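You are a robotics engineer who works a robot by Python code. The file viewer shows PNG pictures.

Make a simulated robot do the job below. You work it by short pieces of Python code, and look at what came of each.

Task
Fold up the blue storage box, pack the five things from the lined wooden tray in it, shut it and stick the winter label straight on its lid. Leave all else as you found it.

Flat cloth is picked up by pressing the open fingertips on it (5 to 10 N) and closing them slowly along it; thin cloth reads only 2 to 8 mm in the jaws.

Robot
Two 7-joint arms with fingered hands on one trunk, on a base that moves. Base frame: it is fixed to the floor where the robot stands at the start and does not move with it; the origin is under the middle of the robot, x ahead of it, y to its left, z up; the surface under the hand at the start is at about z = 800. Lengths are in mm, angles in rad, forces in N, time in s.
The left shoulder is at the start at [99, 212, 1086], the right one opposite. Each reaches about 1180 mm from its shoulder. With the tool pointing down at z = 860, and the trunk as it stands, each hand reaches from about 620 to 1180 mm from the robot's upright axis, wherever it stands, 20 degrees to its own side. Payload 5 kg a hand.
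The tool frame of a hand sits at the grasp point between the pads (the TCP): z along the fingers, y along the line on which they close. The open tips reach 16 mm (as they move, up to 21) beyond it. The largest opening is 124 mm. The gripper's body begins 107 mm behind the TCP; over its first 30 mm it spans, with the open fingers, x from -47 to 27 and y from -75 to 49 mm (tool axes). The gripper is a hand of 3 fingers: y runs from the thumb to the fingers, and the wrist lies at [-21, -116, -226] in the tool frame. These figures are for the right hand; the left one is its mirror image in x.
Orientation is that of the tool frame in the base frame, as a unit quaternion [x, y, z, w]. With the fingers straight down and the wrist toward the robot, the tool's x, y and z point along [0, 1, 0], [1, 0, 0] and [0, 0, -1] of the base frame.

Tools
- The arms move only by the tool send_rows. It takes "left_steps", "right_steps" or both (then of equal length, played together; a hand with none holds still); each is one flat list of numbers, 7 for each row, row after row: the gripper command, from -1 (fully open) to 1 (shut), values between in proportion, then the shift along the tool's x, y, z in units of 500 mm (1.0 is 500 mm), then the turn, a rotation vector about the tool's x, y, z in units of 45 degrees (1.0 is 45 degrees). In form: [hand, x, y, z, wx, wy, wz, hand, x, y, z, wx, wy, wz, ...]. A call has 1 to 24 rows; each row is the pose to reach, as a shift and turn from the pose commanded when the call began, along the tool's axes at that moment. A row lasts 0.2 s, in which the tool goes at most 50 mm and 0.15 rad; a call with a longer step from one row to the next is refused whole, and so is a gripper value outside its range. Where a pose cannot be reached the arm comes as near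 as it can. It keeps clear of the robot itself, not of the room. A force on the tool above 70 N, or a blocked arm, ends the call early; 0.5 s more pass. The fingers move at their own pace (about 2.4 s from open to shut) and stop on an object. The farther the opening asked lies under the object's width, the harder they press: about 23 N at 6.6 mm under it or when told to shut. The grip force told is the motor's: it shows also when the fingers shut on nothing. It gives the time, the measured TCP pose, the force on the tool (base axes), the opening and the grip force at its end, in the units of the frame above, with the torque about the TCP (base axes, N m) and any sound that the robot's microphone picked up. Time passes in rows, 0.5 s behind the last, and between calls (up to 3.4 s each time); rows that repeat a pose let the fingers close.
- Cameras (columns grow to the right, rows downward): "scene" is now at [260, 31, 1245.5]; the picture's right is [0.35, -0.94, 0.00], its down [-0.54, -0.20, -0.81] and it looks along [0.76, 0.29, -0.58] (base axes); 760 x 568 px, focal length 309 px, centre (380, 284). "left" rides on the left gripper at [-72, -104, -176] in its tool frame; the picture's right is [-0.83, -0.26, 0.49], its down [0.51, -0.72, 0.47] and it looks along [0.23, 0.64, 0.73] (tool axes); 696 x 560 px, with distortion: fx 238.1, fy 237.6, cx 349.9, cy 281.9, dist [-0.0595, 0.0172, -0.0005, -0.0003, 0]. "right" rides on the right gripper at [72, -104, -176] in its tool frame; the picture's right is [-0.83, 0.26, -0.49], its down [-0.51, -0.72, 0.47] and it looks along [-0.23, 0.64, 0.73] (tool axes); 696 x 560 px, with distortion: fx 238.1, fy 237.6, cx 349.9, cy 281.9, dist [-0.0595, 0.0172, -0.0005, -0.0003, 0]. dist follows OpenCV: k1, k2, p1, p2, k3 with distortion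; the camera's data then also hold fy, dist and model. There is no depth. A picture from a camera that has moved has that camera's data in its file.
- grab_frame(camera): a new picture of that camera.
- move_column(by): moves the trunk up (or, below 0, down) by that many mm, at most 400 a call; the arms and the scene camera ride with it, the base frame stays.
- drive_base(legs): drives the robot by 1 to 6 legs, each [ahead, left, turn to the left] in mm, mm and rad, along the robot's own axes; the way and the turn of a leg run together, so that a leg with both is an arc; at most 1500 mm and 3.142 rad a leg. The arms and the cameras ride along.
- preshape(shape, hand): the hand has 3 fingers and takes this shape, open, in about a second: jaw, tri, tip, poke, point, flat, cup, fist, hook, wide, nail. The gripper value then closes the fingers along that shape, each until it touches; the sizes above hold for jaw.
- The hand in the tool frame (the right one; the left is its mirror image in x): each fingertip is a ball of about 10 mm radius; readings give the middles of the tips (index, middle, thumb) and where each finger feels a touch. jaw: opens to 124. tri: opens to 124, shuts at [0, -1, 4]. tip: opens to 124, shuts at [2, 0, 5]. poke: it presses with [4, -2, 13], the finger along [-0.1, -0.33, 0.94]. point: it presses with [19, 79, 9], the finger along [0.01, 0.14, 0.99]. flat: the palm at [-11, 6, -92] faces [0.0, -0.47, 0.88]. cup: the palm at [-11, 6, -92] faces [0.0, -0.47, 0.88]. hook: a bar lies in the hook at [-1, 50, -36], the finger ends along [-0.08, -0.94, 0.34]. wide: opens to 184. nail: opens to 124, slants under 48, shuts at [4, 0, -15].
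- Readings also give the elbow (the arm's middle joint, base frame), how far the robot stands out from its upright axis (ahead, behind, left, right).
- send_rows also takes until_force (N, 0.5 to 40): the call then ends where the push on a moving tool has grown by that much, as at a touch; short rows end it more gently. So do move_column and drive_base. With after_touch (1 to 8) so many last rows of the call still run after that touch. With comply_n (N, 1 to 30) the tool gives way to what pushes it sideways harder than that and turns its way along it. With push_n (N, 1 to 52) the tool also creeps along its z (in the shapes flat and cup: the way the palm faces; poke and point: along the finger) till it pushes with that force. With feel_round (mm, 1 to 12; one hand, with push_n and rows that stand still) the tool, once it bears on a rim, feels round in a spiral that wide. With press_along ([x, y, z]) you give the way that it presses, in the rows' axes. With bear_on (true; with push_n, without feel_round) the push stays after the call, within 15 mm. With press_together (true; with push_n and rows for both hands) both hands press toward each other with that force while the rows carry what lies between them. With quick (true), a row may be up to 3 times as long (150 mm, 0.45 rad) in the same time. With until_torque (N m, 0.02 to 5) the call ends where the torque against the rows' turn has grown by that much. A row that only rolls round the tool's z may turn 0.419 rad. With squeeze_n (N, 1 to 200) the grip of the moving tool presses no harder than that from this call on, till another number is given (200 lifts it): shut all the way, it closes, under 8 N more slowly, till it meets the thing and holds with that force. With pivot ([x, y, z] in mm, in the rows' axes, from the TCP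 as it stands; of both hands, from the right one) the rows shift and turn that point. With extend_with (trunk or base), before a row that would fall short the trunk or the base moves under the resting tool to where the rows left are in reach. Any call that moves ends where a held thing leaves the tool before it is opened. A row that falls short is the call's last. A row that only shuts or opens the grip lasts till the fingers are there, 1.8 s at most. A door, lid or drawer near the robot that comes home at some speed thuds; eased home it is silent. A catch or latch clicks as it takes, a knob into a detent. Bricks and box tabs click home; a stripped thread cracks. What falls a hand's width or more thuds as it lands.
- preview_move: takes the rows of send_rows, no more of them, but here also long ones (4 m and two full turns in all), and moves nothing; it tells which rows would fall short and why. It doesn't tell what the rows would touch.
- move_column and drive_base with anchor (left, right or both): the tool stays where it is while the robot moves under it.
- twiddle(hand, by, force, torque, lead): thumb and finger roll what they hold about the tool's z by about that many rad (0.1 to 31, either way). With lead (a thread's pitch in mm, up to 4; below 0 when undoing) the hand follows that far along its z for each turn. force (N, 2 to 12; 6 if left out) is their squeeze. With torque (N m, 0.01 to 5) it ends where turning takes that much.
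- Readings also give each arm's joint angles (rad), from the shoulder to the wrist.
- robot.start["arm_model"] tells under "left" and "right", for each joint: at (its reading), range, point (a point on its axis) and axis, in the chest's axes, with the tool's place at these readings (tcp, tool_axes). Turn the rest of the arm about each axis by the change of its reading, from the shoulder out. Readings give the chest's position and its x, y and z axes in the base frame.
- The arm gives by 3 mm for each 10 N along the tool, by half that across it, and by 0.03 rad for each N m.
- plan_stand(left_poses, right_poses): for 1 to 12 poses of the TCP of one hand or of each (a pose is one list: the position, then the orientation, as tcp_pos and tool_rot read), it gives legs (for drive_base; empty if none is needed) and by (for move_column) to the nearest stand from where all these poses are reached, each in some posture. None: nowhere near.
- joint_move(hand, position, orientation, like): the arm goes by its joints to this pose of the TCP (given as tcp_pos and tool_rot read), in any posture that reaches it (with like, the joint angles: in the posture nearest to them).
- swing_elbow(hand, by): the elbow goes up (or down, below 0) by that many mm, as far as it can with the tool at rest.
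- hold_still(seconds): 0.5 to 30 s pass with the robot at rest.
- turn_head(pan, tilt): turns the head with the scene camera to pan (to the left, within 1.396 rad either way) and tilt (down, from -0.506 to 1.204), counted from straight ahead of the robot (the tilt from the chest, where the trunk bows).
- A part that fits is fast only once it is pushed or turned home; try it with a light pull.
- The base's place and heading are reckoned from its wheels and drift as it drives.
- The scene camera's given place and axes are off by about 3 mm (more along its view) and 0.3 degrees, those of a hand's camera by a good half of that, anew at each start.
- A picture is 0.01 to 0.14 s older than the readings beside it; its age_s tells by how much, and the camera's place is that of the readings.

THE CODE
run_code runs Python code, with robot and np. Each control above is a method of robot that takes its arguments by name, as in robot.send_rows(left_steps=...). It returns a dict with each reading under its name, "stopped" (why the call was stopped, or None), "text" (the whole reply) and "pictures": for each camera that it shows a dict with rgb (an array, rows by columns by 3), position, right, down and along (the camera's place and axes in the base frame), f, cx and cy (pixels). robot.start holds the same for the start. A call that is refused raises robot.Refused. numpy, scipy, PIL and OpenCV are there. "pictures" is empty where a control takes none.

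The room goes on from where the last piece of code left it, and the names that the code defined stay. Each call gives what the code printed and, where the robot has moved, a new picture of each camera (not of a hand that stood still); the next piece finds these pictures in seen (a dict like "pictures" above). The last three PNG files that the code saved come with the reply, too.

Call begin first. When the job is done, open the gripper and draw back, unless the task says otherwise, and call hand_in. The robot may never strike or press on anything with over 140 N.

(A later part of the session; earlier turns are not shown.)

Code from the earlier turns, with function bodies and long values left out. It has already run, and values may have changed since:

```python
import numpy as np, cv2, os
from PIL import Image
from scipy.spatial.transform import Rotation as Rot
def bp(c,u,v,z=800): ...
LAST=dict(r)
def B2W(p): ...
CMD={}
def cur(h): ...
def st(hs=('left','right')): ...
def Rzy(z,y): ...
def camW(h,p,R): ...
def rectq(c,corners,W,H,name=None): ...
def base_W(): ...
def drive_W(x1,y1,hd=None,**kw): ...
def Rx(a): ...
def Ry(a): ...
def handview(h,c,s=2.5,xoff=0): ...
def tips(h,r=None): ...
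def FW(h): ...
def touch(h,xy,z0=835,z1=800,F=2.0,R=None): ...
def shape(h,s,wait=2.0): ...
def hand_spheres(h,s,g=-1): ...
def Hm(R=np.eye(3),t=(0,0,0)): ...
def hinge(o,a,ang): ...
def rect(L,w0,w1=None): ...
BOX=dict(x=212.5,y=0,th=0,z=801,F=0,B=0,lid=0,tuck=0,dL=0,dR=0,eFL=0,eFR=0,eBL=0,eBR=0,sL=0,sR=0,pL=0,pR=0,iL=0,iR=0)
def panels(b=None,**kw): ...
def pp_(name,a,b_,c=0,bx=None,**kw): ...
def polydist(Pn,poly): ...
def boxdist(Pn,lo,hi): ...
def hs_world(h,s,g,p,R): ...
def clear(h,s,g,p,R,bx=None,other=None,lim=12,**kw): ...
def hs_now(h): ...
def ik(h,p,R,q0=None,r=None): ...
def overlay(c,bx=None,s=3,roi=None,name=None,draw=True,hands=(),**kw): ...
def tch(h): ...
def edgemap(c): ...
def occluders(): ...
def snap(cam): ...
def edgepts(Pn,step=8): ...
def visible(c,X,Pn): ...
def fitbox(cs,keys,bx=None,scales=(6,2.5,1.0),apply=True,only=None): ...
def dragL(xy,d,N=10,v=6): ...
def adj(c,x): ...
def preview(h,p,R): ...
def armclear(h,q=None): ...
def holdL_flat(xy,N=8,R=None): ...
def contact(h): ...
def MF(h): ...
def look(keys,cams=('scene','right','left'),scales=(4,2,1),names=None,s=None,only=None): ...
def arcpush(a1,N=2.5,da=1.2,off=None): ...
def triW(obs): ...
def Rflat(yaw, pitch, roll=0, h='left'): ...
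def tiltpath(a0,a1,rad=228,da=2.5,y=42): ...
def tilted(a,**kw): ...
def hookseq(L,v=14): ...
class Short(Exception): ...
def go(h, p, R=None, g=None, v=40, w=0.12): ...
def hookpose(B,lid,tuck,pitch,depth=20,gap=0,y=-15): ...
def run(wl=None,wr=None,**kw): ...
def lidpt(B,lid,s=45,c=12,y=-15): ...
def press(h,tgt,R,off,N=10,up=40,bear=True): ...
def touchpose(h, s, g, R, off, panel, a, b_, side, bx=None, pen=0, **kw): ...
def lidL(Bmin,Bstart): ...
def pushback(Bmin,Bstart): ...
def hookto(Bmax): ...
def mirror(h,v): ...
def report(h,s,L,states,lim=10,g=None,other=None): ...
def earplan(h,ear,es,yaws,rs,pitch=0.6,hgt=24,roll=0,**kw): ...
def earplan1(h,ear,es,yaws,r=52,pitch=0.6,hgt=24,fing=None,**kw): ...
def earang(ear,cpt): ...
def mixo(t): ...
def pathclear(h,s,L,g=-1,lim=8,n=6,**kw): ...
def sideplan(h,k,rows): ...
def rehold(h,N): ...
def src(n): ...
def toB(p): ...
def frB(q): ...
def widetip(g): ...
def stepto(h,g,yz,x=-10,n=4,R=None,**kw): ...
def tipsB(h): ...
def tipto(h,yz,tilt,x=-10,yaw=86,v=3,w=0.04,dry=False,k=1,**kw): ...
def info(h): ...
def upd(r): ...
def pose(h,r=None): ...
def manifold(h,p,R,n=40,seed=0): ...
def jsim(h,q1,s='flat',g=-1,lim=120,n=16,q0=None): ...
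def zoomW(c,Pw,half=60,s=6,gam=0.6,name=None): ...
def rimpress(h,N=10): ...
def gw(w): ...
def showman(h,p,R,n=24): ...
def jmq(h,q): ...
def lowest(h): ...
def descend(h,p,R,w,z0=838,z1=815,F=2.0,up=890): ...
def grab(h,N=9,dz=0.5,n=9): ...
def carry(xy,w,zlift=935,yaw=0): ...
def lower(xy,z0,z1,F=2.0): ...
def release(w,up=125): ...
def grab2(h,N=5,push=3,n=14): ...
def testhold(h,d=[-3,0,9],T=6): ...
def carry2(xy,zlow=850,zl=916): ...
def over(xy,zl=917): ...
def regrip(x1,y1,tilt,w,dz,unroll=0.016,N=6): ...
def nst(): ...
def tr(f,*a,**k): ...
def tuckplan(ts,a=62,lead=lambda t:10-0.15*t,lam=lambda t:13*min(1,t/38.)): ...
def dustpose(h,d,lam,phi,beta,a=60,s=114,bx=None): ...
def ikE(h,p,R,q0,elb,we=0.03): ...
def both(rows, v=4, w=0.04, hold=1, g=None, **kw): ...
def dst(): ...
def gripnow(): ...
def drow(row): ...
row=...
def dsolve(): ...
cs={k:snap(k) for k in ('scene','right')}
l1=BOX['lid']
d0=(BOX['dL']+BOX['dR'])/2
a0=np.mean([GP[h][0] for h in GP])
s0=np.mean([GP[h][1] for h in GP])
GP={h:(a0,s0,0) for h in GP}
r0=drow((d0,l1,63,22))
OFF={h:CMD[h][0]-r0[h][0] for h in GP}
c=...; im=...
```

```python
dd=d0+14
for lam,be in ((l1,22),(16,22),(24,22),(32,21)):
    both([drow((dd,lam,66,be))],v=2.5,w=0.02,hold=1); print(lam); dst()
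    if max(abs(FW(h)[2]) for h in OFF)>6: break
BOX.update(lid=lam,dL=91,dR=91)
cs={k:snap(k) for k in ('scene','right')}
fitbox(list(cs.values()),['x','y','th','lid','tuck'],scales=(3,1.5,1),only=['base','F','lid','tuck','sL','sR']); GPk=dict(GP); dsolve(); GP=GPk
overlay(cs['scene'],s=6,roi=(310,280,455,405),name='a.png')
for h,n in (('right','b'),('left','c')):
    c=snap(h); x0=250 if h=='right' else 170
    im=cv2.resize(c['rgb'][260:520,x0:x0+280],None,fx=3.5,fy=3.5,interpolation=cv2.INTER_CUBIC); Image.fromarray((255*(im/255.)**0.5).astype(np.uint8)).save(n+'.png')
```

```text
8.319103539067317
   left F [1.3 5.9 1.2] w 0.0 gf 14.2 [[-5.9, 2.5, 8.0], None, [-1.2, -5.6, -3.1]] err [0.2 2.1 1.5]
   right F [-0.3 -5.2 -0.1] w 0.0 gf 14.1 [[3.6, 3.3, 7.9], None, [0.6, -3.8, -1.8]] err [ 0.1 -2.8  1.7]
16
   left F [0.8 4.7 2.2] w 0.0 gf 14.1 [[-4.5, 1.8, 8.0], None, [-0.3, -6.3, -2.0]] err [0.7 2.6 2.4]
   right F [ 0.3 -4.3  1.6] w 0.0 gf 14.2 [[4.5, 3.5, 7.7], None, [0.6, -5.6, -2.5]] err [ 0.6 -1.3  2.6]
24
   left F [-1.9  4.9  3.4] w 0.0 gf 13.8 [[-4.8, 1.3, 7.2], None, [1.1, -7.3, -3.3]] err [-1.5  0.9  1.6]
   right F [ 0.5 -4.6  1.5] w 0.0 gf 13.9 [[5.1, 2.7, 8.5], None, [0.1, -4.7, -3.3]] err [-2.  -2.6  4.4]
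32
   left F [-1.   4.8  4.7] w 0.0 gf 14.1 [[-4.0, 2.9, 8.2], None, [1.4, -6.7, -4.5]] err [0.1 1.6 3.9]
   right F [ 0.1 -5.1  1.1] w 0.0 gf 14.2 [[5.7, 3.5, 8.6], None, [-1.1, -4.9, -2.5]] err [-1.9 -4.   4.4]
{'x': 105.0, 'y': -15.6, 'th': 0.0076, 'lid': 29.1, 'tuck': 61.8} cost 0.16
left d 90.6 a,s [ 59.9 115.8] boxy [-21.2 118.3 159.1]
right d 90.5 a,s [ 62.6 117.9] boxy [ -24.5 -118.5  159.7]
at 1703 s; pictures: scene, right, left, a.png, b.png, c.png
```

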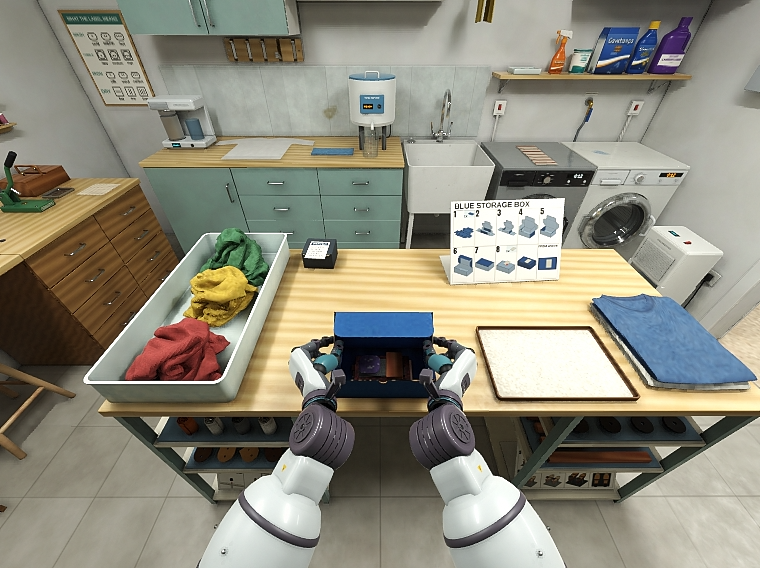

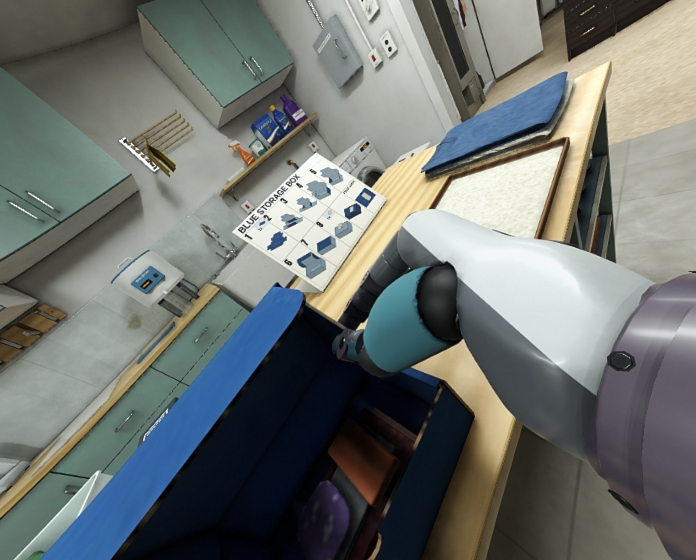

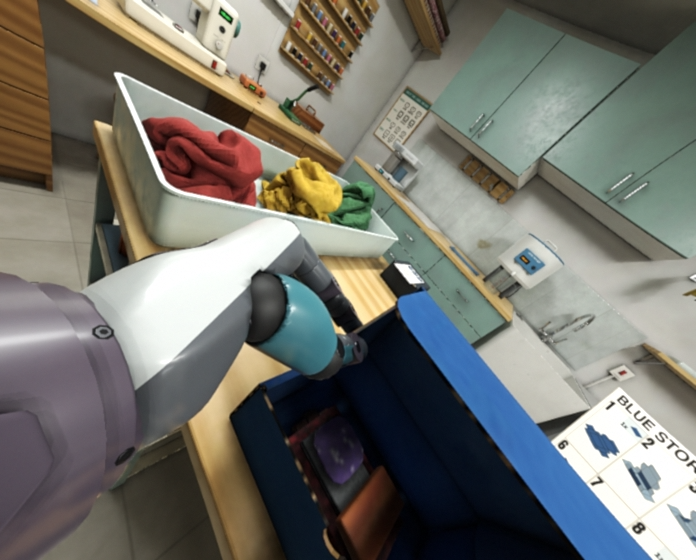

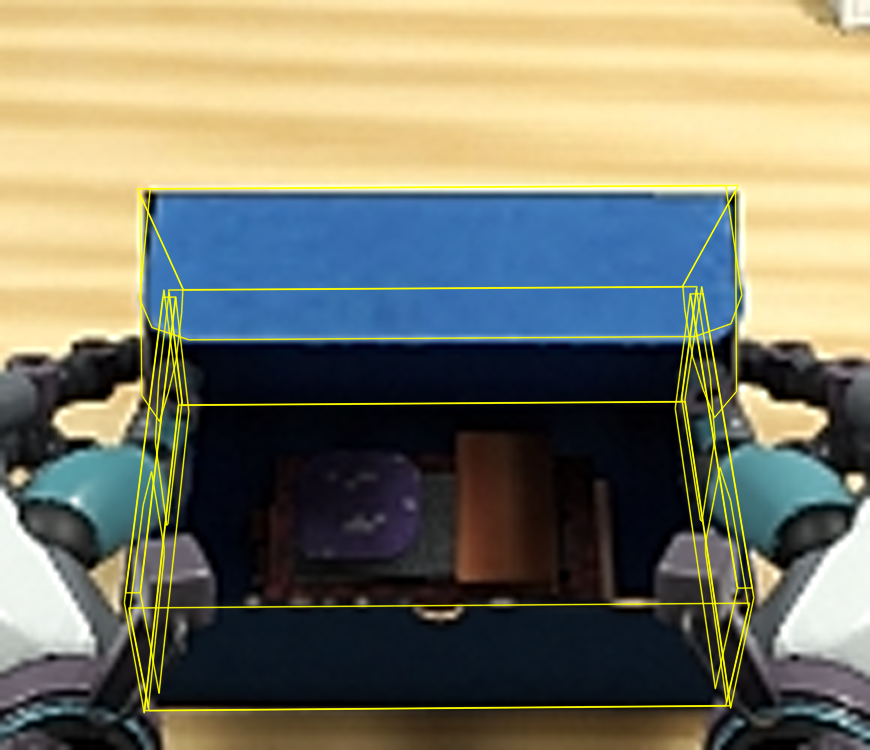

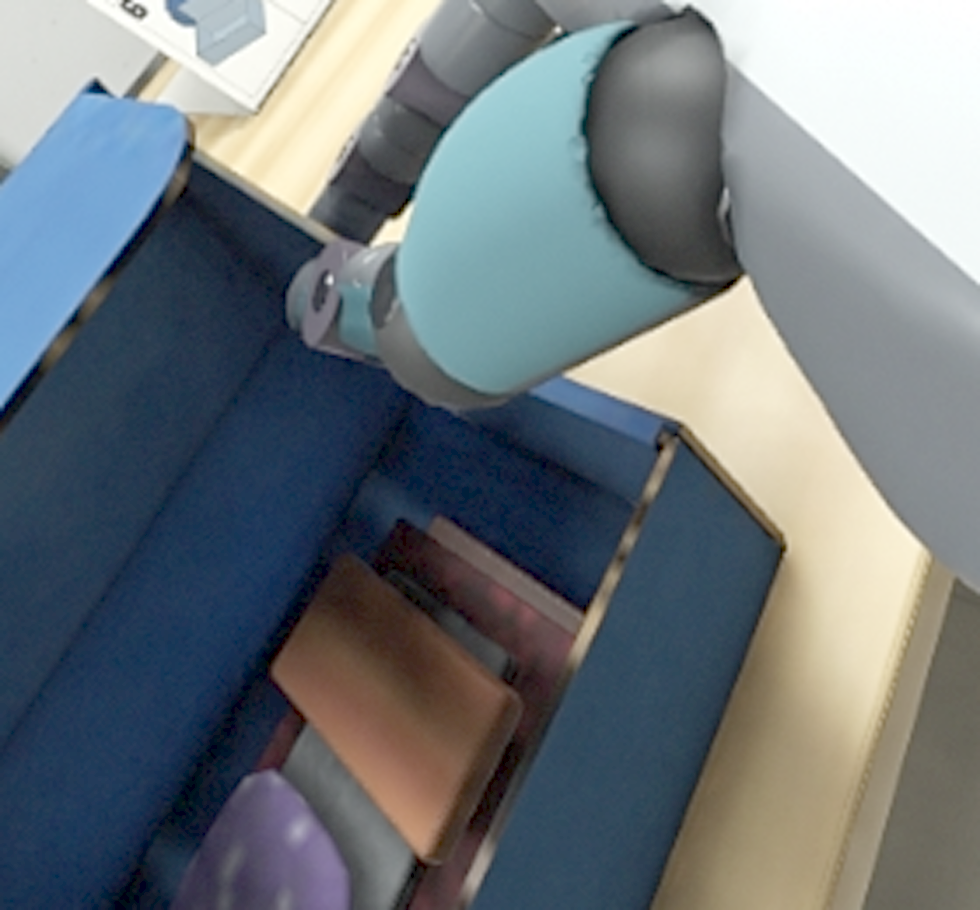

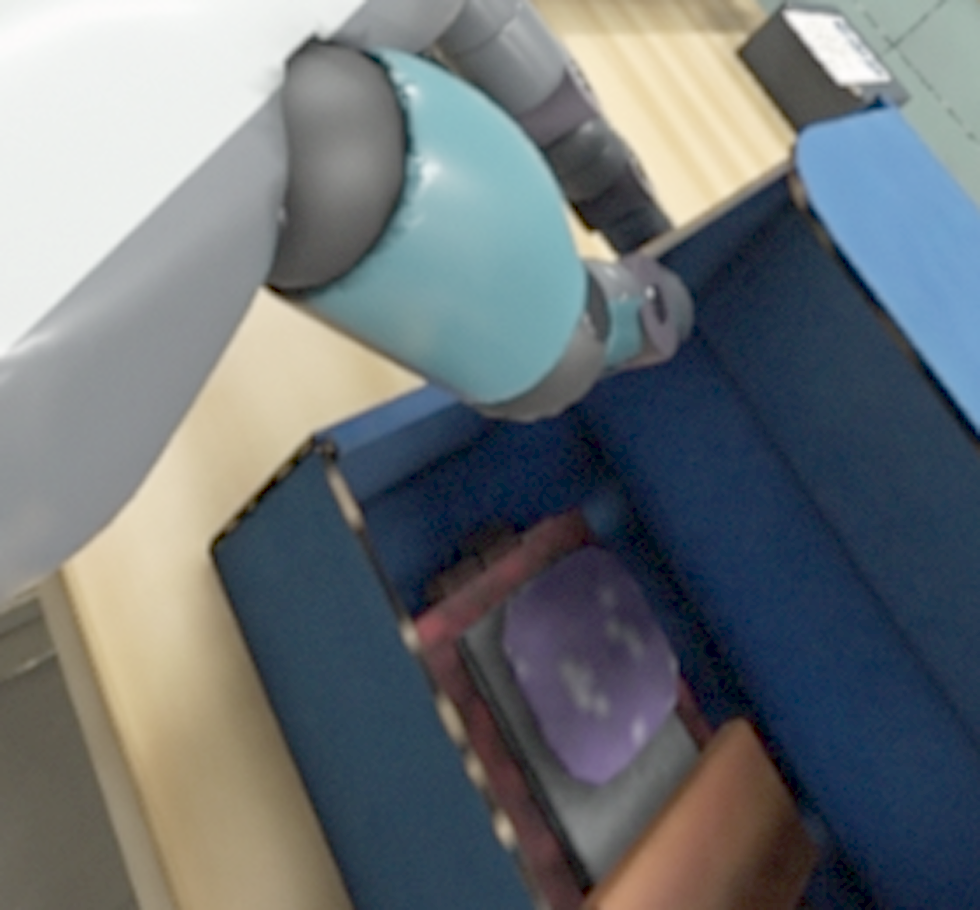

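```python
print(BOX)
print(dd, OFF, GP)
st()
```

```text
{'x': np.float64(104.98005254538776), 'y': np.float64(-15.580083371982019), 'th': np.float64(0.007585797054290459), 'z': 801, 'F': np.float64(87.87220226039477), 'B': np.float64(88.39016178392015), 'lid': np.float64(29.101324388614586), 'tuck': np.float64(61.75270664722581), 'dL': 90.64377519311145, 'dR': 90.46822759272844, 'eFL': 90, 'eFR': 90, 'eBL': 90, 'eBR': 90, 'sL': 90, 'sR': 90, 'pL': 90, 'pR': 90, 'iL': 90, 'iR': 90}
91.65071080053515 {'left': array([-1.4, -1.7, -5.2]), 'right': array([ 0.4,  0.7, -5.2])} {'left': (55.0956290564349, 118.26051851586068, 0), 'right': (54.66354533856795, 117.575473043456, 0)}
left: p=[ 81.7 105.2 959.5] err=4.3/0.017 z=[0.86, -0.38, -0.35] y=[0.41, 0.91, 0.0] F=[-1.   4.8  4.7] w=0.0 gf=14.1 tip elb=[-541.2  295.   897.4]
right: p=[  78.2 -136.3  959.6] err=6.2/0.016 z=[0.87, 0.35, -0.36] y=[0.38, -0.93, 0.01] F=[ 0.1 -5.1  1.1] w=0.0 gf=14.2 tip elb=[-542.1 -311.5  901.4]
['left_touch: [[-4.0, 2.9, 8.2], -, [1.4, -6.7, -4.5]]', 'right_touch: [[5.7, 3.5, 8.6], -, [-1.1, -4.9, -2.5]]']
at 1703 s; pictures: none, as the robot has not moved
```

```python
for c in ('scene','left','right'):
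    from PIL import Image
    r=robot.grab_frame(camera=c)
    Image.fromarray(r['pictures'][c]['rgb']).save(f'/tmp/now_{c}.png')
```

```text
at 1703 s; pictures: now_scene.png, now_left.png, now_right.png
```

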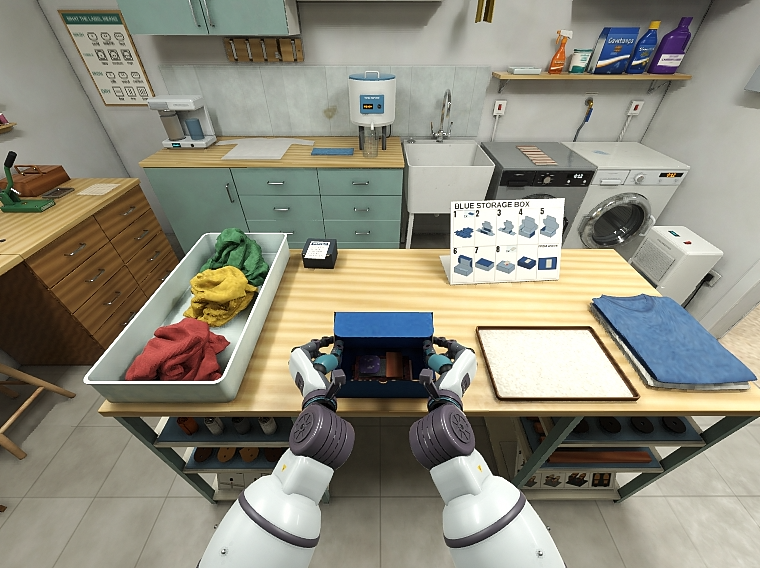

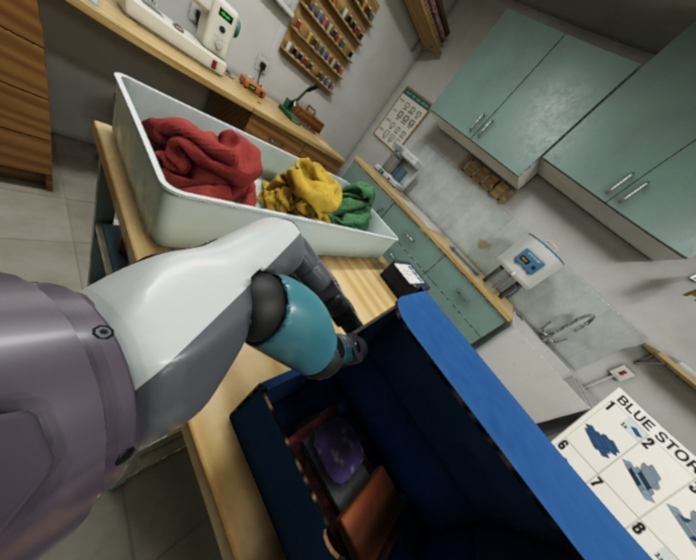

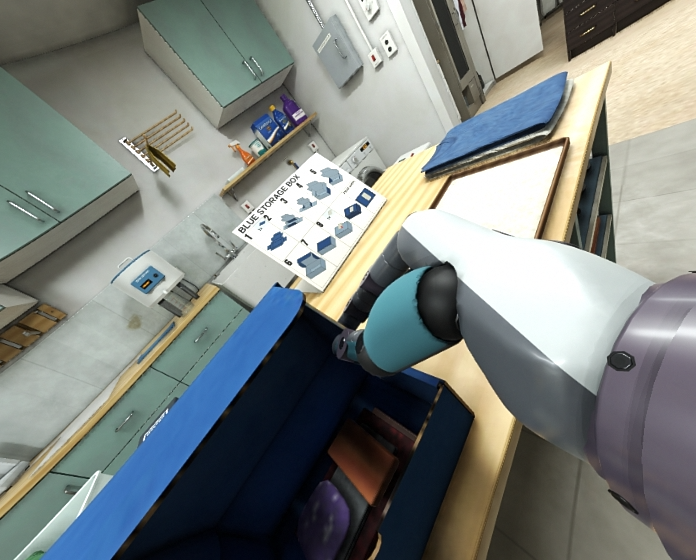

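```python
cs=look(['x','y','th','B','lid','tuck'],cams=('scene','right'),scales=(2,1))
dsolve(); dst()
for h in ('left','right'):
    p,R,_=dustpose(h,dd,32,66,21,a=GP[h][0],s=GP[h][1]); print(h,CMD[h][0]-p, cur(h)[0]-p, Rot.from_matrix(R.T@CMD[h][1]).as_rotvec(), np.round(LAST[h+'_joint angles'],2))
```

```text
{'x': 105.6, 'y': -15.8, 'th': 0.0009, 'B': 90.2, 'lid': 26.9, 'tuck': 62.2} cost 0.13
left d 90.6 a,s [ 59.4 114.8] boxy [-22.6 118.4 159.1]
right d 90.6 a,s [ 60.7 116.2] boxy [ -24.3 -118.4  159.7]
   left F [-1.   4.8  4.7] w 0.0 gf 14.1 [[-4.0, 2.9, 8.2], None, [1.4, -6.7, -4.5]] err [0.1 1.6 3.9]
   right F [ 0.1 -5.1  1.1] w 0.0 gf 14.2 [[5.7, 3.5, 8.6], None, [-1.1, -4.9, -2.5]] err [-1.9 -4.   4.4]
left [8.7 0.4 3.4] [8.8 2.1 7.4] [0. 0. 0.] [ 0.   0.2 -0.4  2.1 -0.8 -1.   2.2]
right [8.8 2.5 2.6] [ 6.9 -1.5  7. ] [-0. -0.  0.] [ 0.   0.2 -0.4  2.1 -0.8 -1.   2.3]
at 1703 s; pictures: a.png, b.png
```

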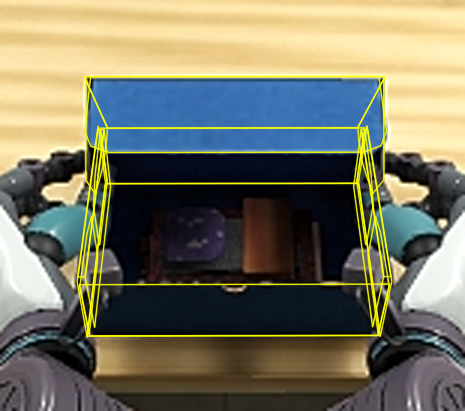

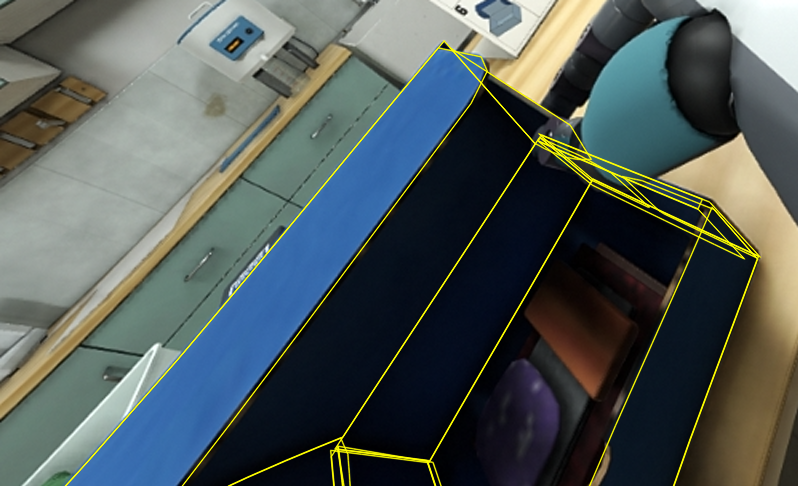

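```python
for h in ('left','right'):
    p,R,_=dustpose(h,90.6,27,66,21,a=GP[h][0],s=GP[h][1]); OFF[h]=CMD[h][0]-p
print(OFF)
both([drow((93,27,66,21))],v=2,w=0.02); dst()
for lam in (30,33,36):
    both([drow((93,lam,66,21-(lam-27)*0.15))],v=2.5,w=0.02,hold=2); print(lam); dst()
    if max(abs(FW(h)[2]) for h in ('left','right'))>9: break
cs=look(['x','y','th','lid','tuck'],cams=('scene','right','left'),scales=(4,2,1)); dsolve()
```

```text
{'left': array([ 2.6, -0.7, -6. ]), 'right': array([ 2.6,  3.6, -7. ])}
   left F [-1.3  6.8  1. ] w 0.0 gf 13.1 [[-4.7, 1.7, 8.6], None, [0.7, -7.1, -3.7]] err [-0.8  1.   3.2]
   right F [-0.9 -6.4  4.4] w 0.0 gf 13.3 [[4.9, 3.6, 7.8], None, [-0.3, -5.7, -4.6]] err [-2.3 -2.9  4.5]
30
   left F [-0.8  4.6  3.4] w 0.0 gf 13.5 [[-4.1, 2.3, 8.3], None, [0.7, -7.4, -4.0]] err [-1.3  1.7  3.3]
   right F [-1.8 -4.8  1.7] w 0.0 gf 13.4 [[5.8, 2.8, 8.6], None, [-1.1, -6.9, -7.5]] err [-1.1 -2.   3.9]
33
   left F [-0.5  4.8  5.4] w 0.0 gf 13.9 [[-4.4, 1.4, 7.8], None, [2.4, -8.1, -4.7]] err [-3.1 -0.2  3.1]
   right F [ 0.2 -5.6  1.7] w 0.4 gf 14.3 [[4.5, 3.7, 8.1], None, [-1.2, -7.0, -6.4]] err [-1.4 -1.2  3. ]
36
   left F [-2.   5.2  2.6] w 0.0 gf 14.2 [[-6.1, 3.4, 8.3], None, [0.3, -8.4, -5.0]] err [-2.2 -0.4  2.1]
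   right F [ 1.4 -5.   3.1] w 0.5 gf 14.0 [[4.0, 4.5, 8.9], None, [-1.3, -7.4, -6.8]] err [-1.1 -1.6  4.5]
{'x': 109.2, 'y': -15.1, 'th': -0.0109, 'lid': 37.2, 'tuck': 69.4} cost 0.3
left d 96.4 a,s [ 63.  120.2] boxy [-40.1 112.  141.4]
right d 93.9 a,s [ 61.3 119.8] boxy [ -38.7 -114.8  141.9]
at 1707 s; pictures: scene, right, left, a.png, b.png, c.png
```

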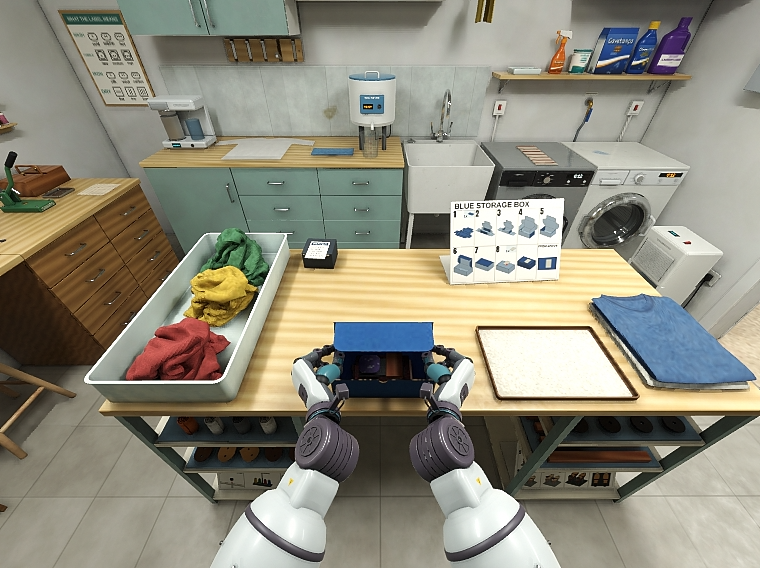

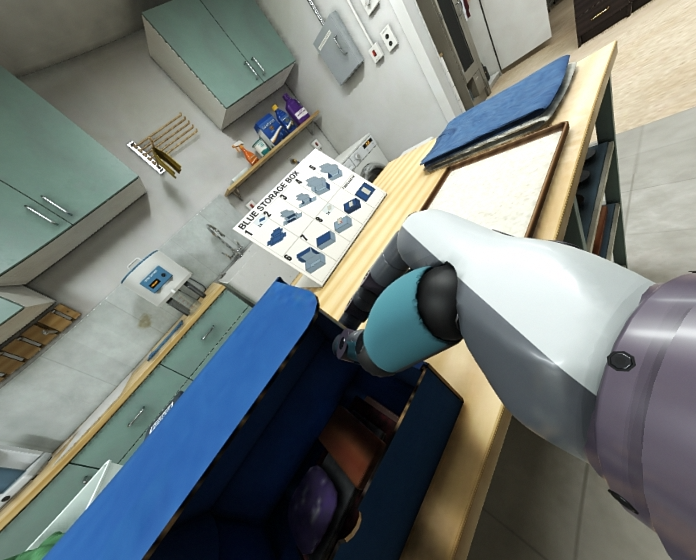

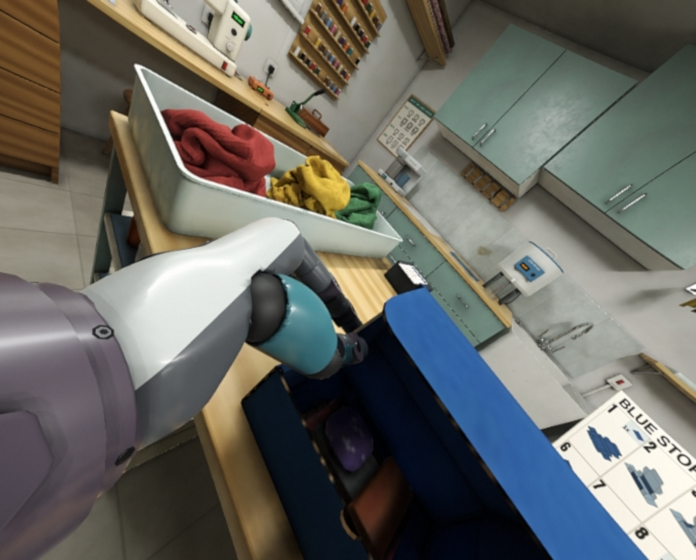

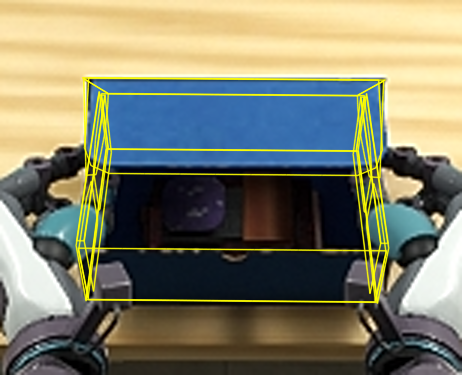

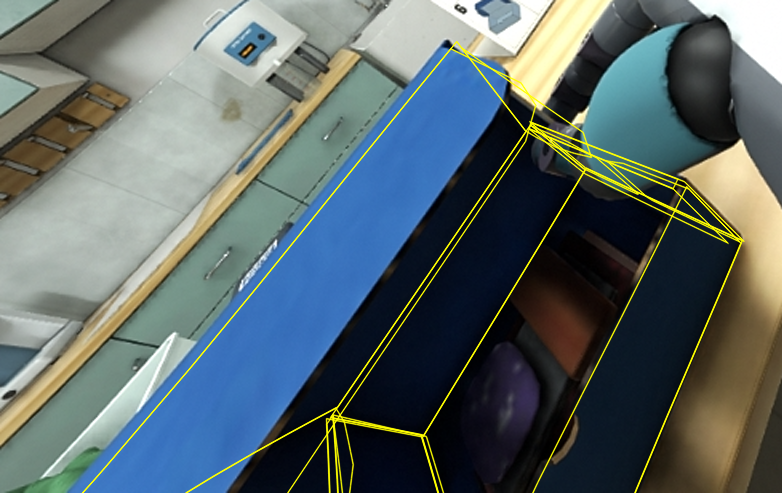

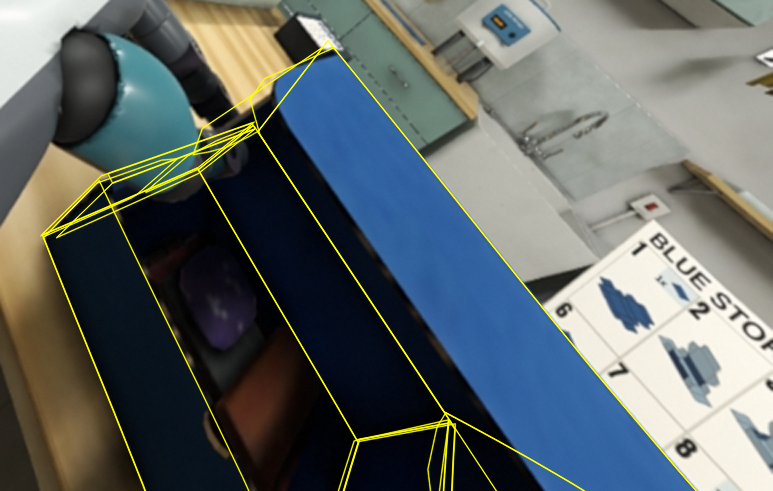

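```python
BOX.update(lid=35,tuck=62,x=106)
cs=look(['x','y','th','lid','tuck'],cams=('scene','right'),scales=(2,1)); dsolve()
zoomW(cs['right'],pp_('sR',85,-20),half=(130,110),s=4,gam=0.4,name='c.png')
```

```text
{'x': 108.2, 'y': -14.3, 'th': 0.0033, 'lid': 37.0, 'tuck': 67.9} cost 0.22
left d 96.8 a,s [ 61.4 118.4] boxy [-37.5 111.8 141.4]
right d 93.6 a,s [ 62.2 120. ] boxy [ -39.4 -115.1  141.9]
at 1707 s; pictures: a.png, b.png, c.png
```

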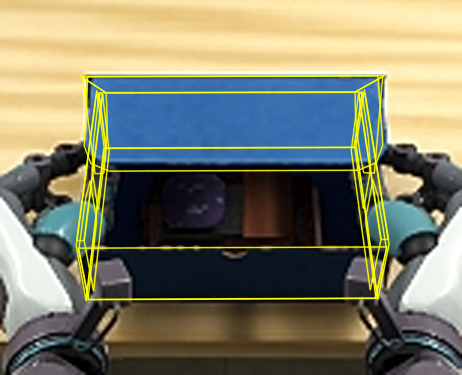

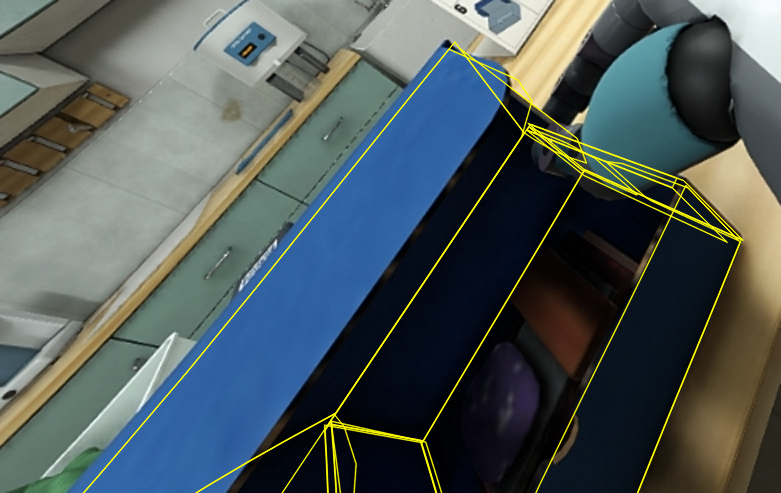

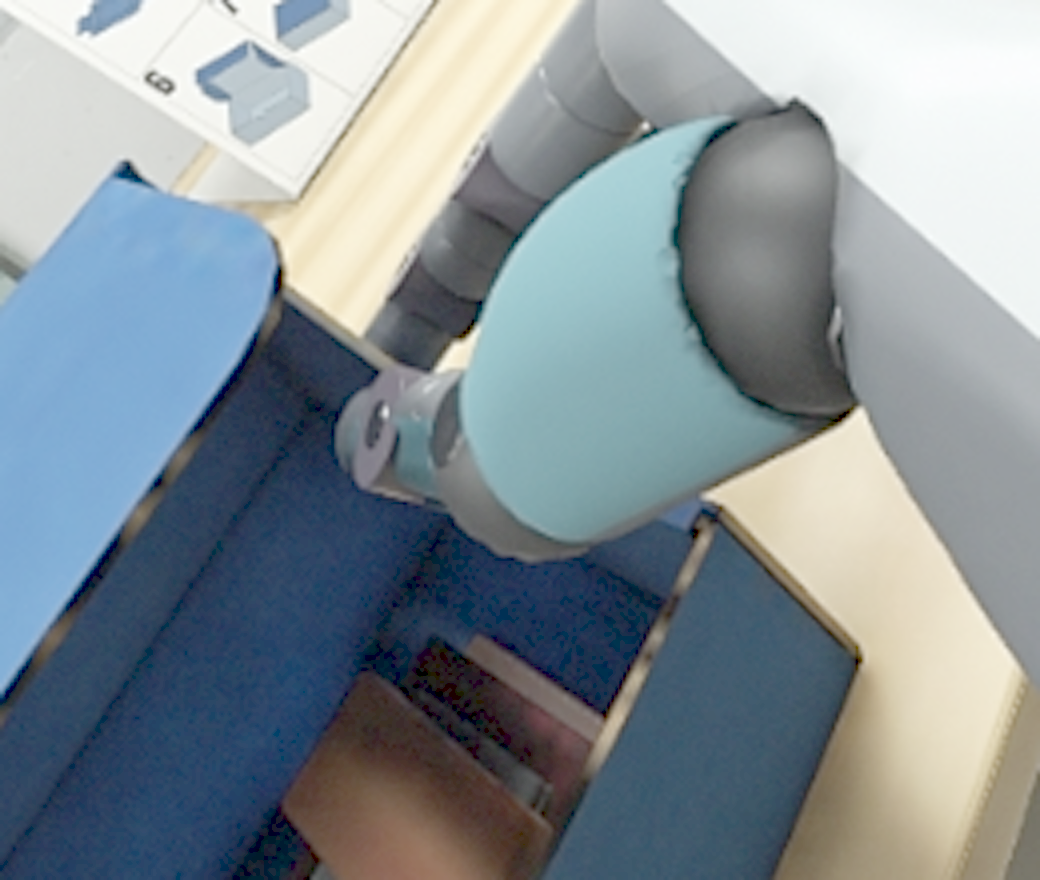

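```python
def multifit(cs,grid,keys,only=None,scales=(1.5,1.0)):
    import itertools,io,contextlib
    res=[]
    for vals in itertools.product(*grid.values()):
        b={**BOX,**dict(zip(grid.keys(),vals))}
        s=io.StringIO()
        with contextlib.redirect_stdout(s): b2=fitbox(cs,keys,bx=b,scales=scales,apply=False,only=only)
        res.append((float(s.getvalue().split('cost')[-1]),s.getvalue().strip(),b2))
    res.sort(key=lambda r:r[0])
    for r in res[:3]: print(r[1])
    BOX.update(res[0][2]); return res
r=multifit(list(cs.values()),dict(lid=(31,33,35),tuck=(60,63)),['B','lid','tuck'],only=['tuck','lid'])
for i,k in enumerate(cs): overlay(cs[k],s={'scene':3}.get(k,1.6),name='abc'[i]+'.png')
dsolve()
```

```text
{'B': 98.3, 'lid': 25.3, 'tuck': 64.8} cost 0.15
{'B': 96.7, 'lid': 27.5, 'tuck': 63.0} cost 0.18
{'B': 95.7, 'lid': 28.8, 'tuck': 62.9} cost 0.19
left d 97.1 a,s [ 58.3 108.6] boxy [-37.5 111.8 141.4]
right d 93.8 a,s [ 59.2 110. ] boxy [ -39.4 -115.1  141.9]
at 1707 s; pictures: a.png, b.png
```

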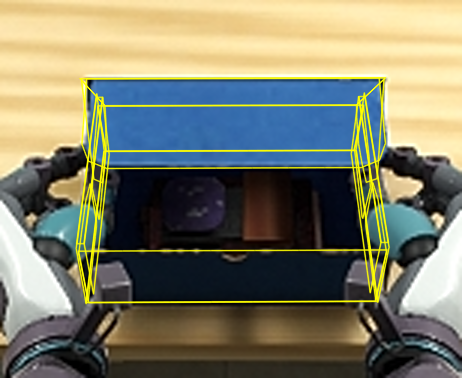

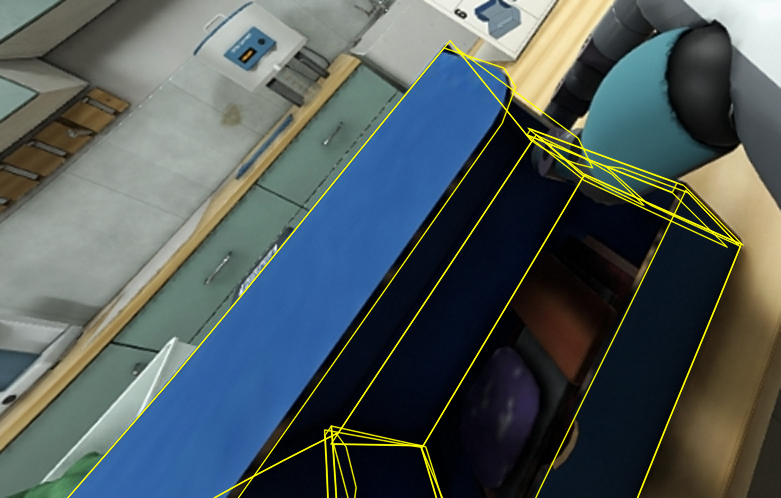

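```python
BOX.update(B=90,lid=35,tuck=63)
c=cs['right']
im,roi=overlay(c,s=2.4,roi=(80,260,500,560))
im=(255*(im/255.)**0.4).astype(np.uint8); Image.fromarray(im).save('a.png')
im,roi=overlay(c,s=2.4,roi=(80,260,500,560),draw=False)
im=(255*(im/255.)**0.4).astype(np.uint8); Image.fromarray(im).save('b.png')
zoomW(cs['scene'],pp_('lid',100,0),half=(80,60),s=7,gam=0.55,name='c.png')
```

```text
at 1707 s; pictures: a.png, b.png, c.png
```

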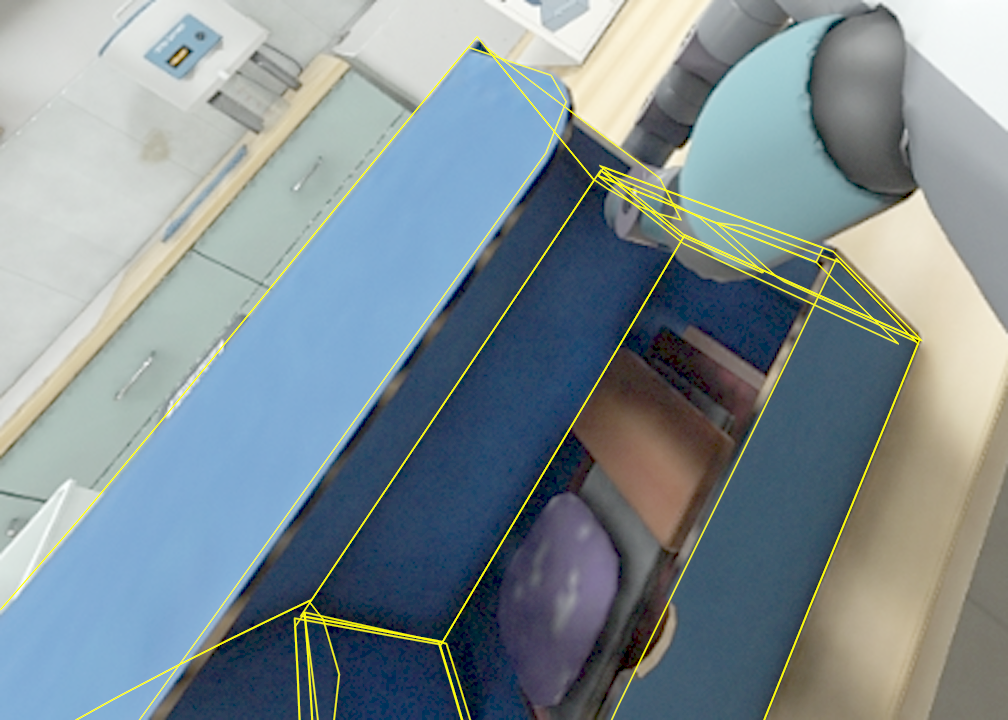

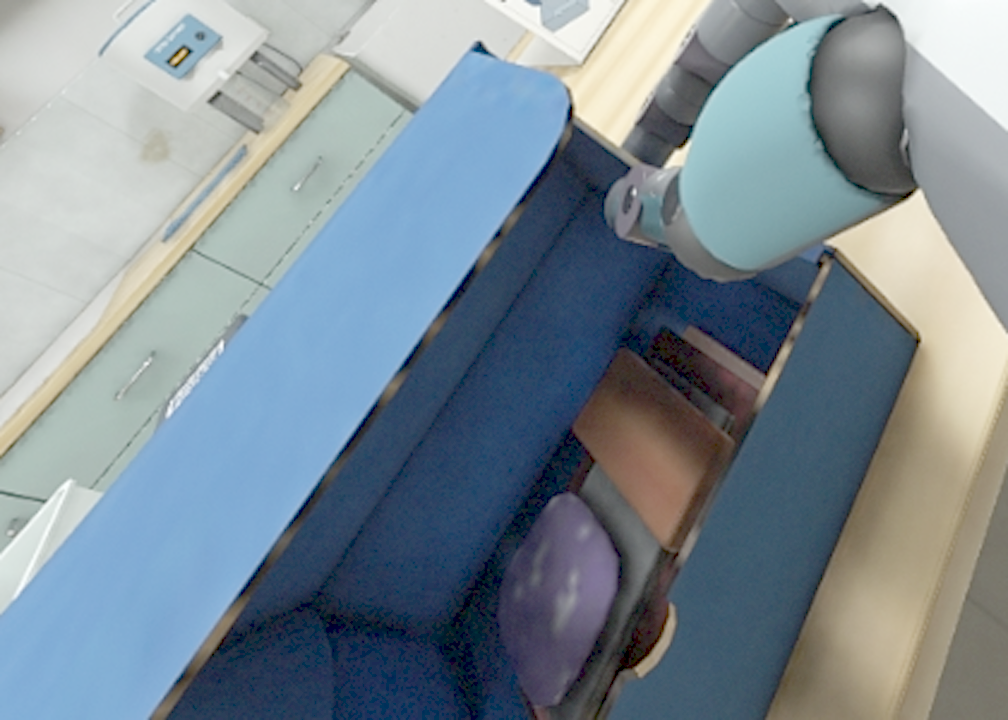

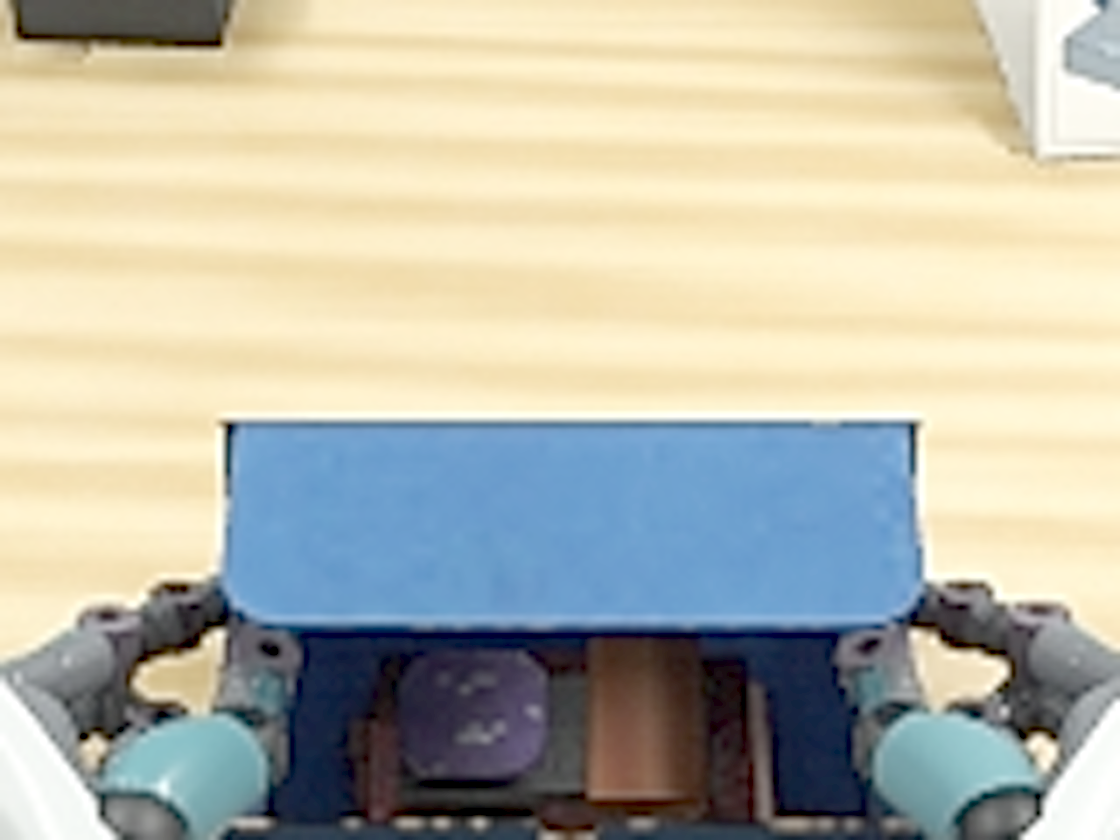

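```python
BOX.update(B=90,lid=35,tuck=64); dsolve()
def anchor(*row):
    for h in ('left','right'):
        p,R,_=dustpose(h,*row,a=GP[h][0],s=GP[h][1]); OFF[h]=CMD[h][0]-p
    print(OFF)
anchor(94,35,66,19.6)
for lam in (38,41,44,47):
    both([drow((94,lam,66,19.6-(lam-35)*0.13))],v=2.5,w=0.02,hold=2); print(lam,np.round(LAST['left_joint angles'],2),np.round(LAST['right_joint angles'],2)); dst()
    if max(abs(FW(h)[2]) for h in ('left','right'))>9: break
BOX['lid']=lam
cs=look(['x','y','th','lid'],cams=('scene','right'),scales=(1.5,1)); dsolve()
im,roi=overlay(cs['right'],s=2.4,roi=(80,260,500,560),draw=False)
im=(255*(im/255.)**0.4).astype(np.uint8); Image.fromarray(im).save('c.png')
```

```text
left d 96.3 a,s [ 66.2 116.1] boxy [-37.5 111.8 141.4]
right d 93.3 a,s [ 67.1 117.6] boxy [ -39.4 -115.1  141.9]
{'left': array([ 4.9, -0.6, -5.7]), 'right': array([ 4.2,  0.6, -7. ])}
38 [-0.   0.2 -0.4  2.1 -0.9 -0.9  2.4] [-0.   0.2 -0.4  2.1 -0.9 -0.9  2.4]
   left F [-0.9  5.5  2.1] w 0.0 gf 14.1 [[-5.9, 1.8, 9.0], None, [-0.1, -8.5, -5.4]] err [-1.   2.1  2.5]
   right F [-1.  -4.4  3.8] w 0.3 gf 14.0 [[4.0, 4.4, 9.0], None, [-0.8, -7.1, -6.7]] err [-1.3 -3.   3.3]
41 [-0.   0.2 -0.4  2.1 -0.9 -0.9  2.4] [-0.   0.2 -0.4  2.1 -0.9 -0.9  2.4]
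   left F [-0.9  4.4  1.7] w 0.0 gf 13.8 [[-6.1, 1.2, 9.3], None, [0.6, -7.1, -4.1]] err [-1.2  1.8  3.5]
   right F [-0.8 -5.1  3.2] w 0.5 gf 13.7 [[3.5, 4.8, 7.4], None, [-1.1, -7.6, -7.0]] err [-2.  -2.   3.8]
44 [-0.1  0.2 -0.4  2.1 -0.9 -0.9  2.4] [-0.1  0.2 -0.4  2.1 -0.9 -0.9  2.4]
   left F [-1.1  3.5  3. ] w 0.0 gf 14.5 [[-4.0, 2.1, 8.5], None, [0.5, -7.0, -4.1]] err [-0.9  1.2  2.2]
   right F [-1.4 -3.5  2.8] w 0.5 gf 13.8 [[4.4, 5.0, 7.9], None, [-1.0, -6.4, -5.7]] err [-0.2 -2.2  3.8]
47 [-0.1  0.2 -0.4  2.1 -1.  -0.9  2.4] [-0.1  0.2 -0.4  2.1 -0.9 -0.9  2.4]
   left F [-0.5  2.1  1.9] w 0.0 gf 14.1 [[-4.2, 1.5, 7.9], None, [-0.5, -7.0, -4.7]] err [0.6 0.8 2.3]
   right F [ 0.5 -4.7  1.5] w 0.5 gf 14.5 [[4.2, 3.8, 8.3], None, [-1.2, -6.0, -6.3]] err [-0.8 -2.3  3.4]
{'x': 107.5, 'y': -15.4, 'th': -0.0053, 'lid': 48.2} cost 0.16
left d 94.9 a,s [ 62.5 115.6] boxy [-44.7 113.6 114.7]
right d 93.2 a,s [ 64.1 116.6] boxy [ -46.6 -115.5  114.1]
at 1712 s; pictures: scene, right, left, a.png, b.png, c.png
```

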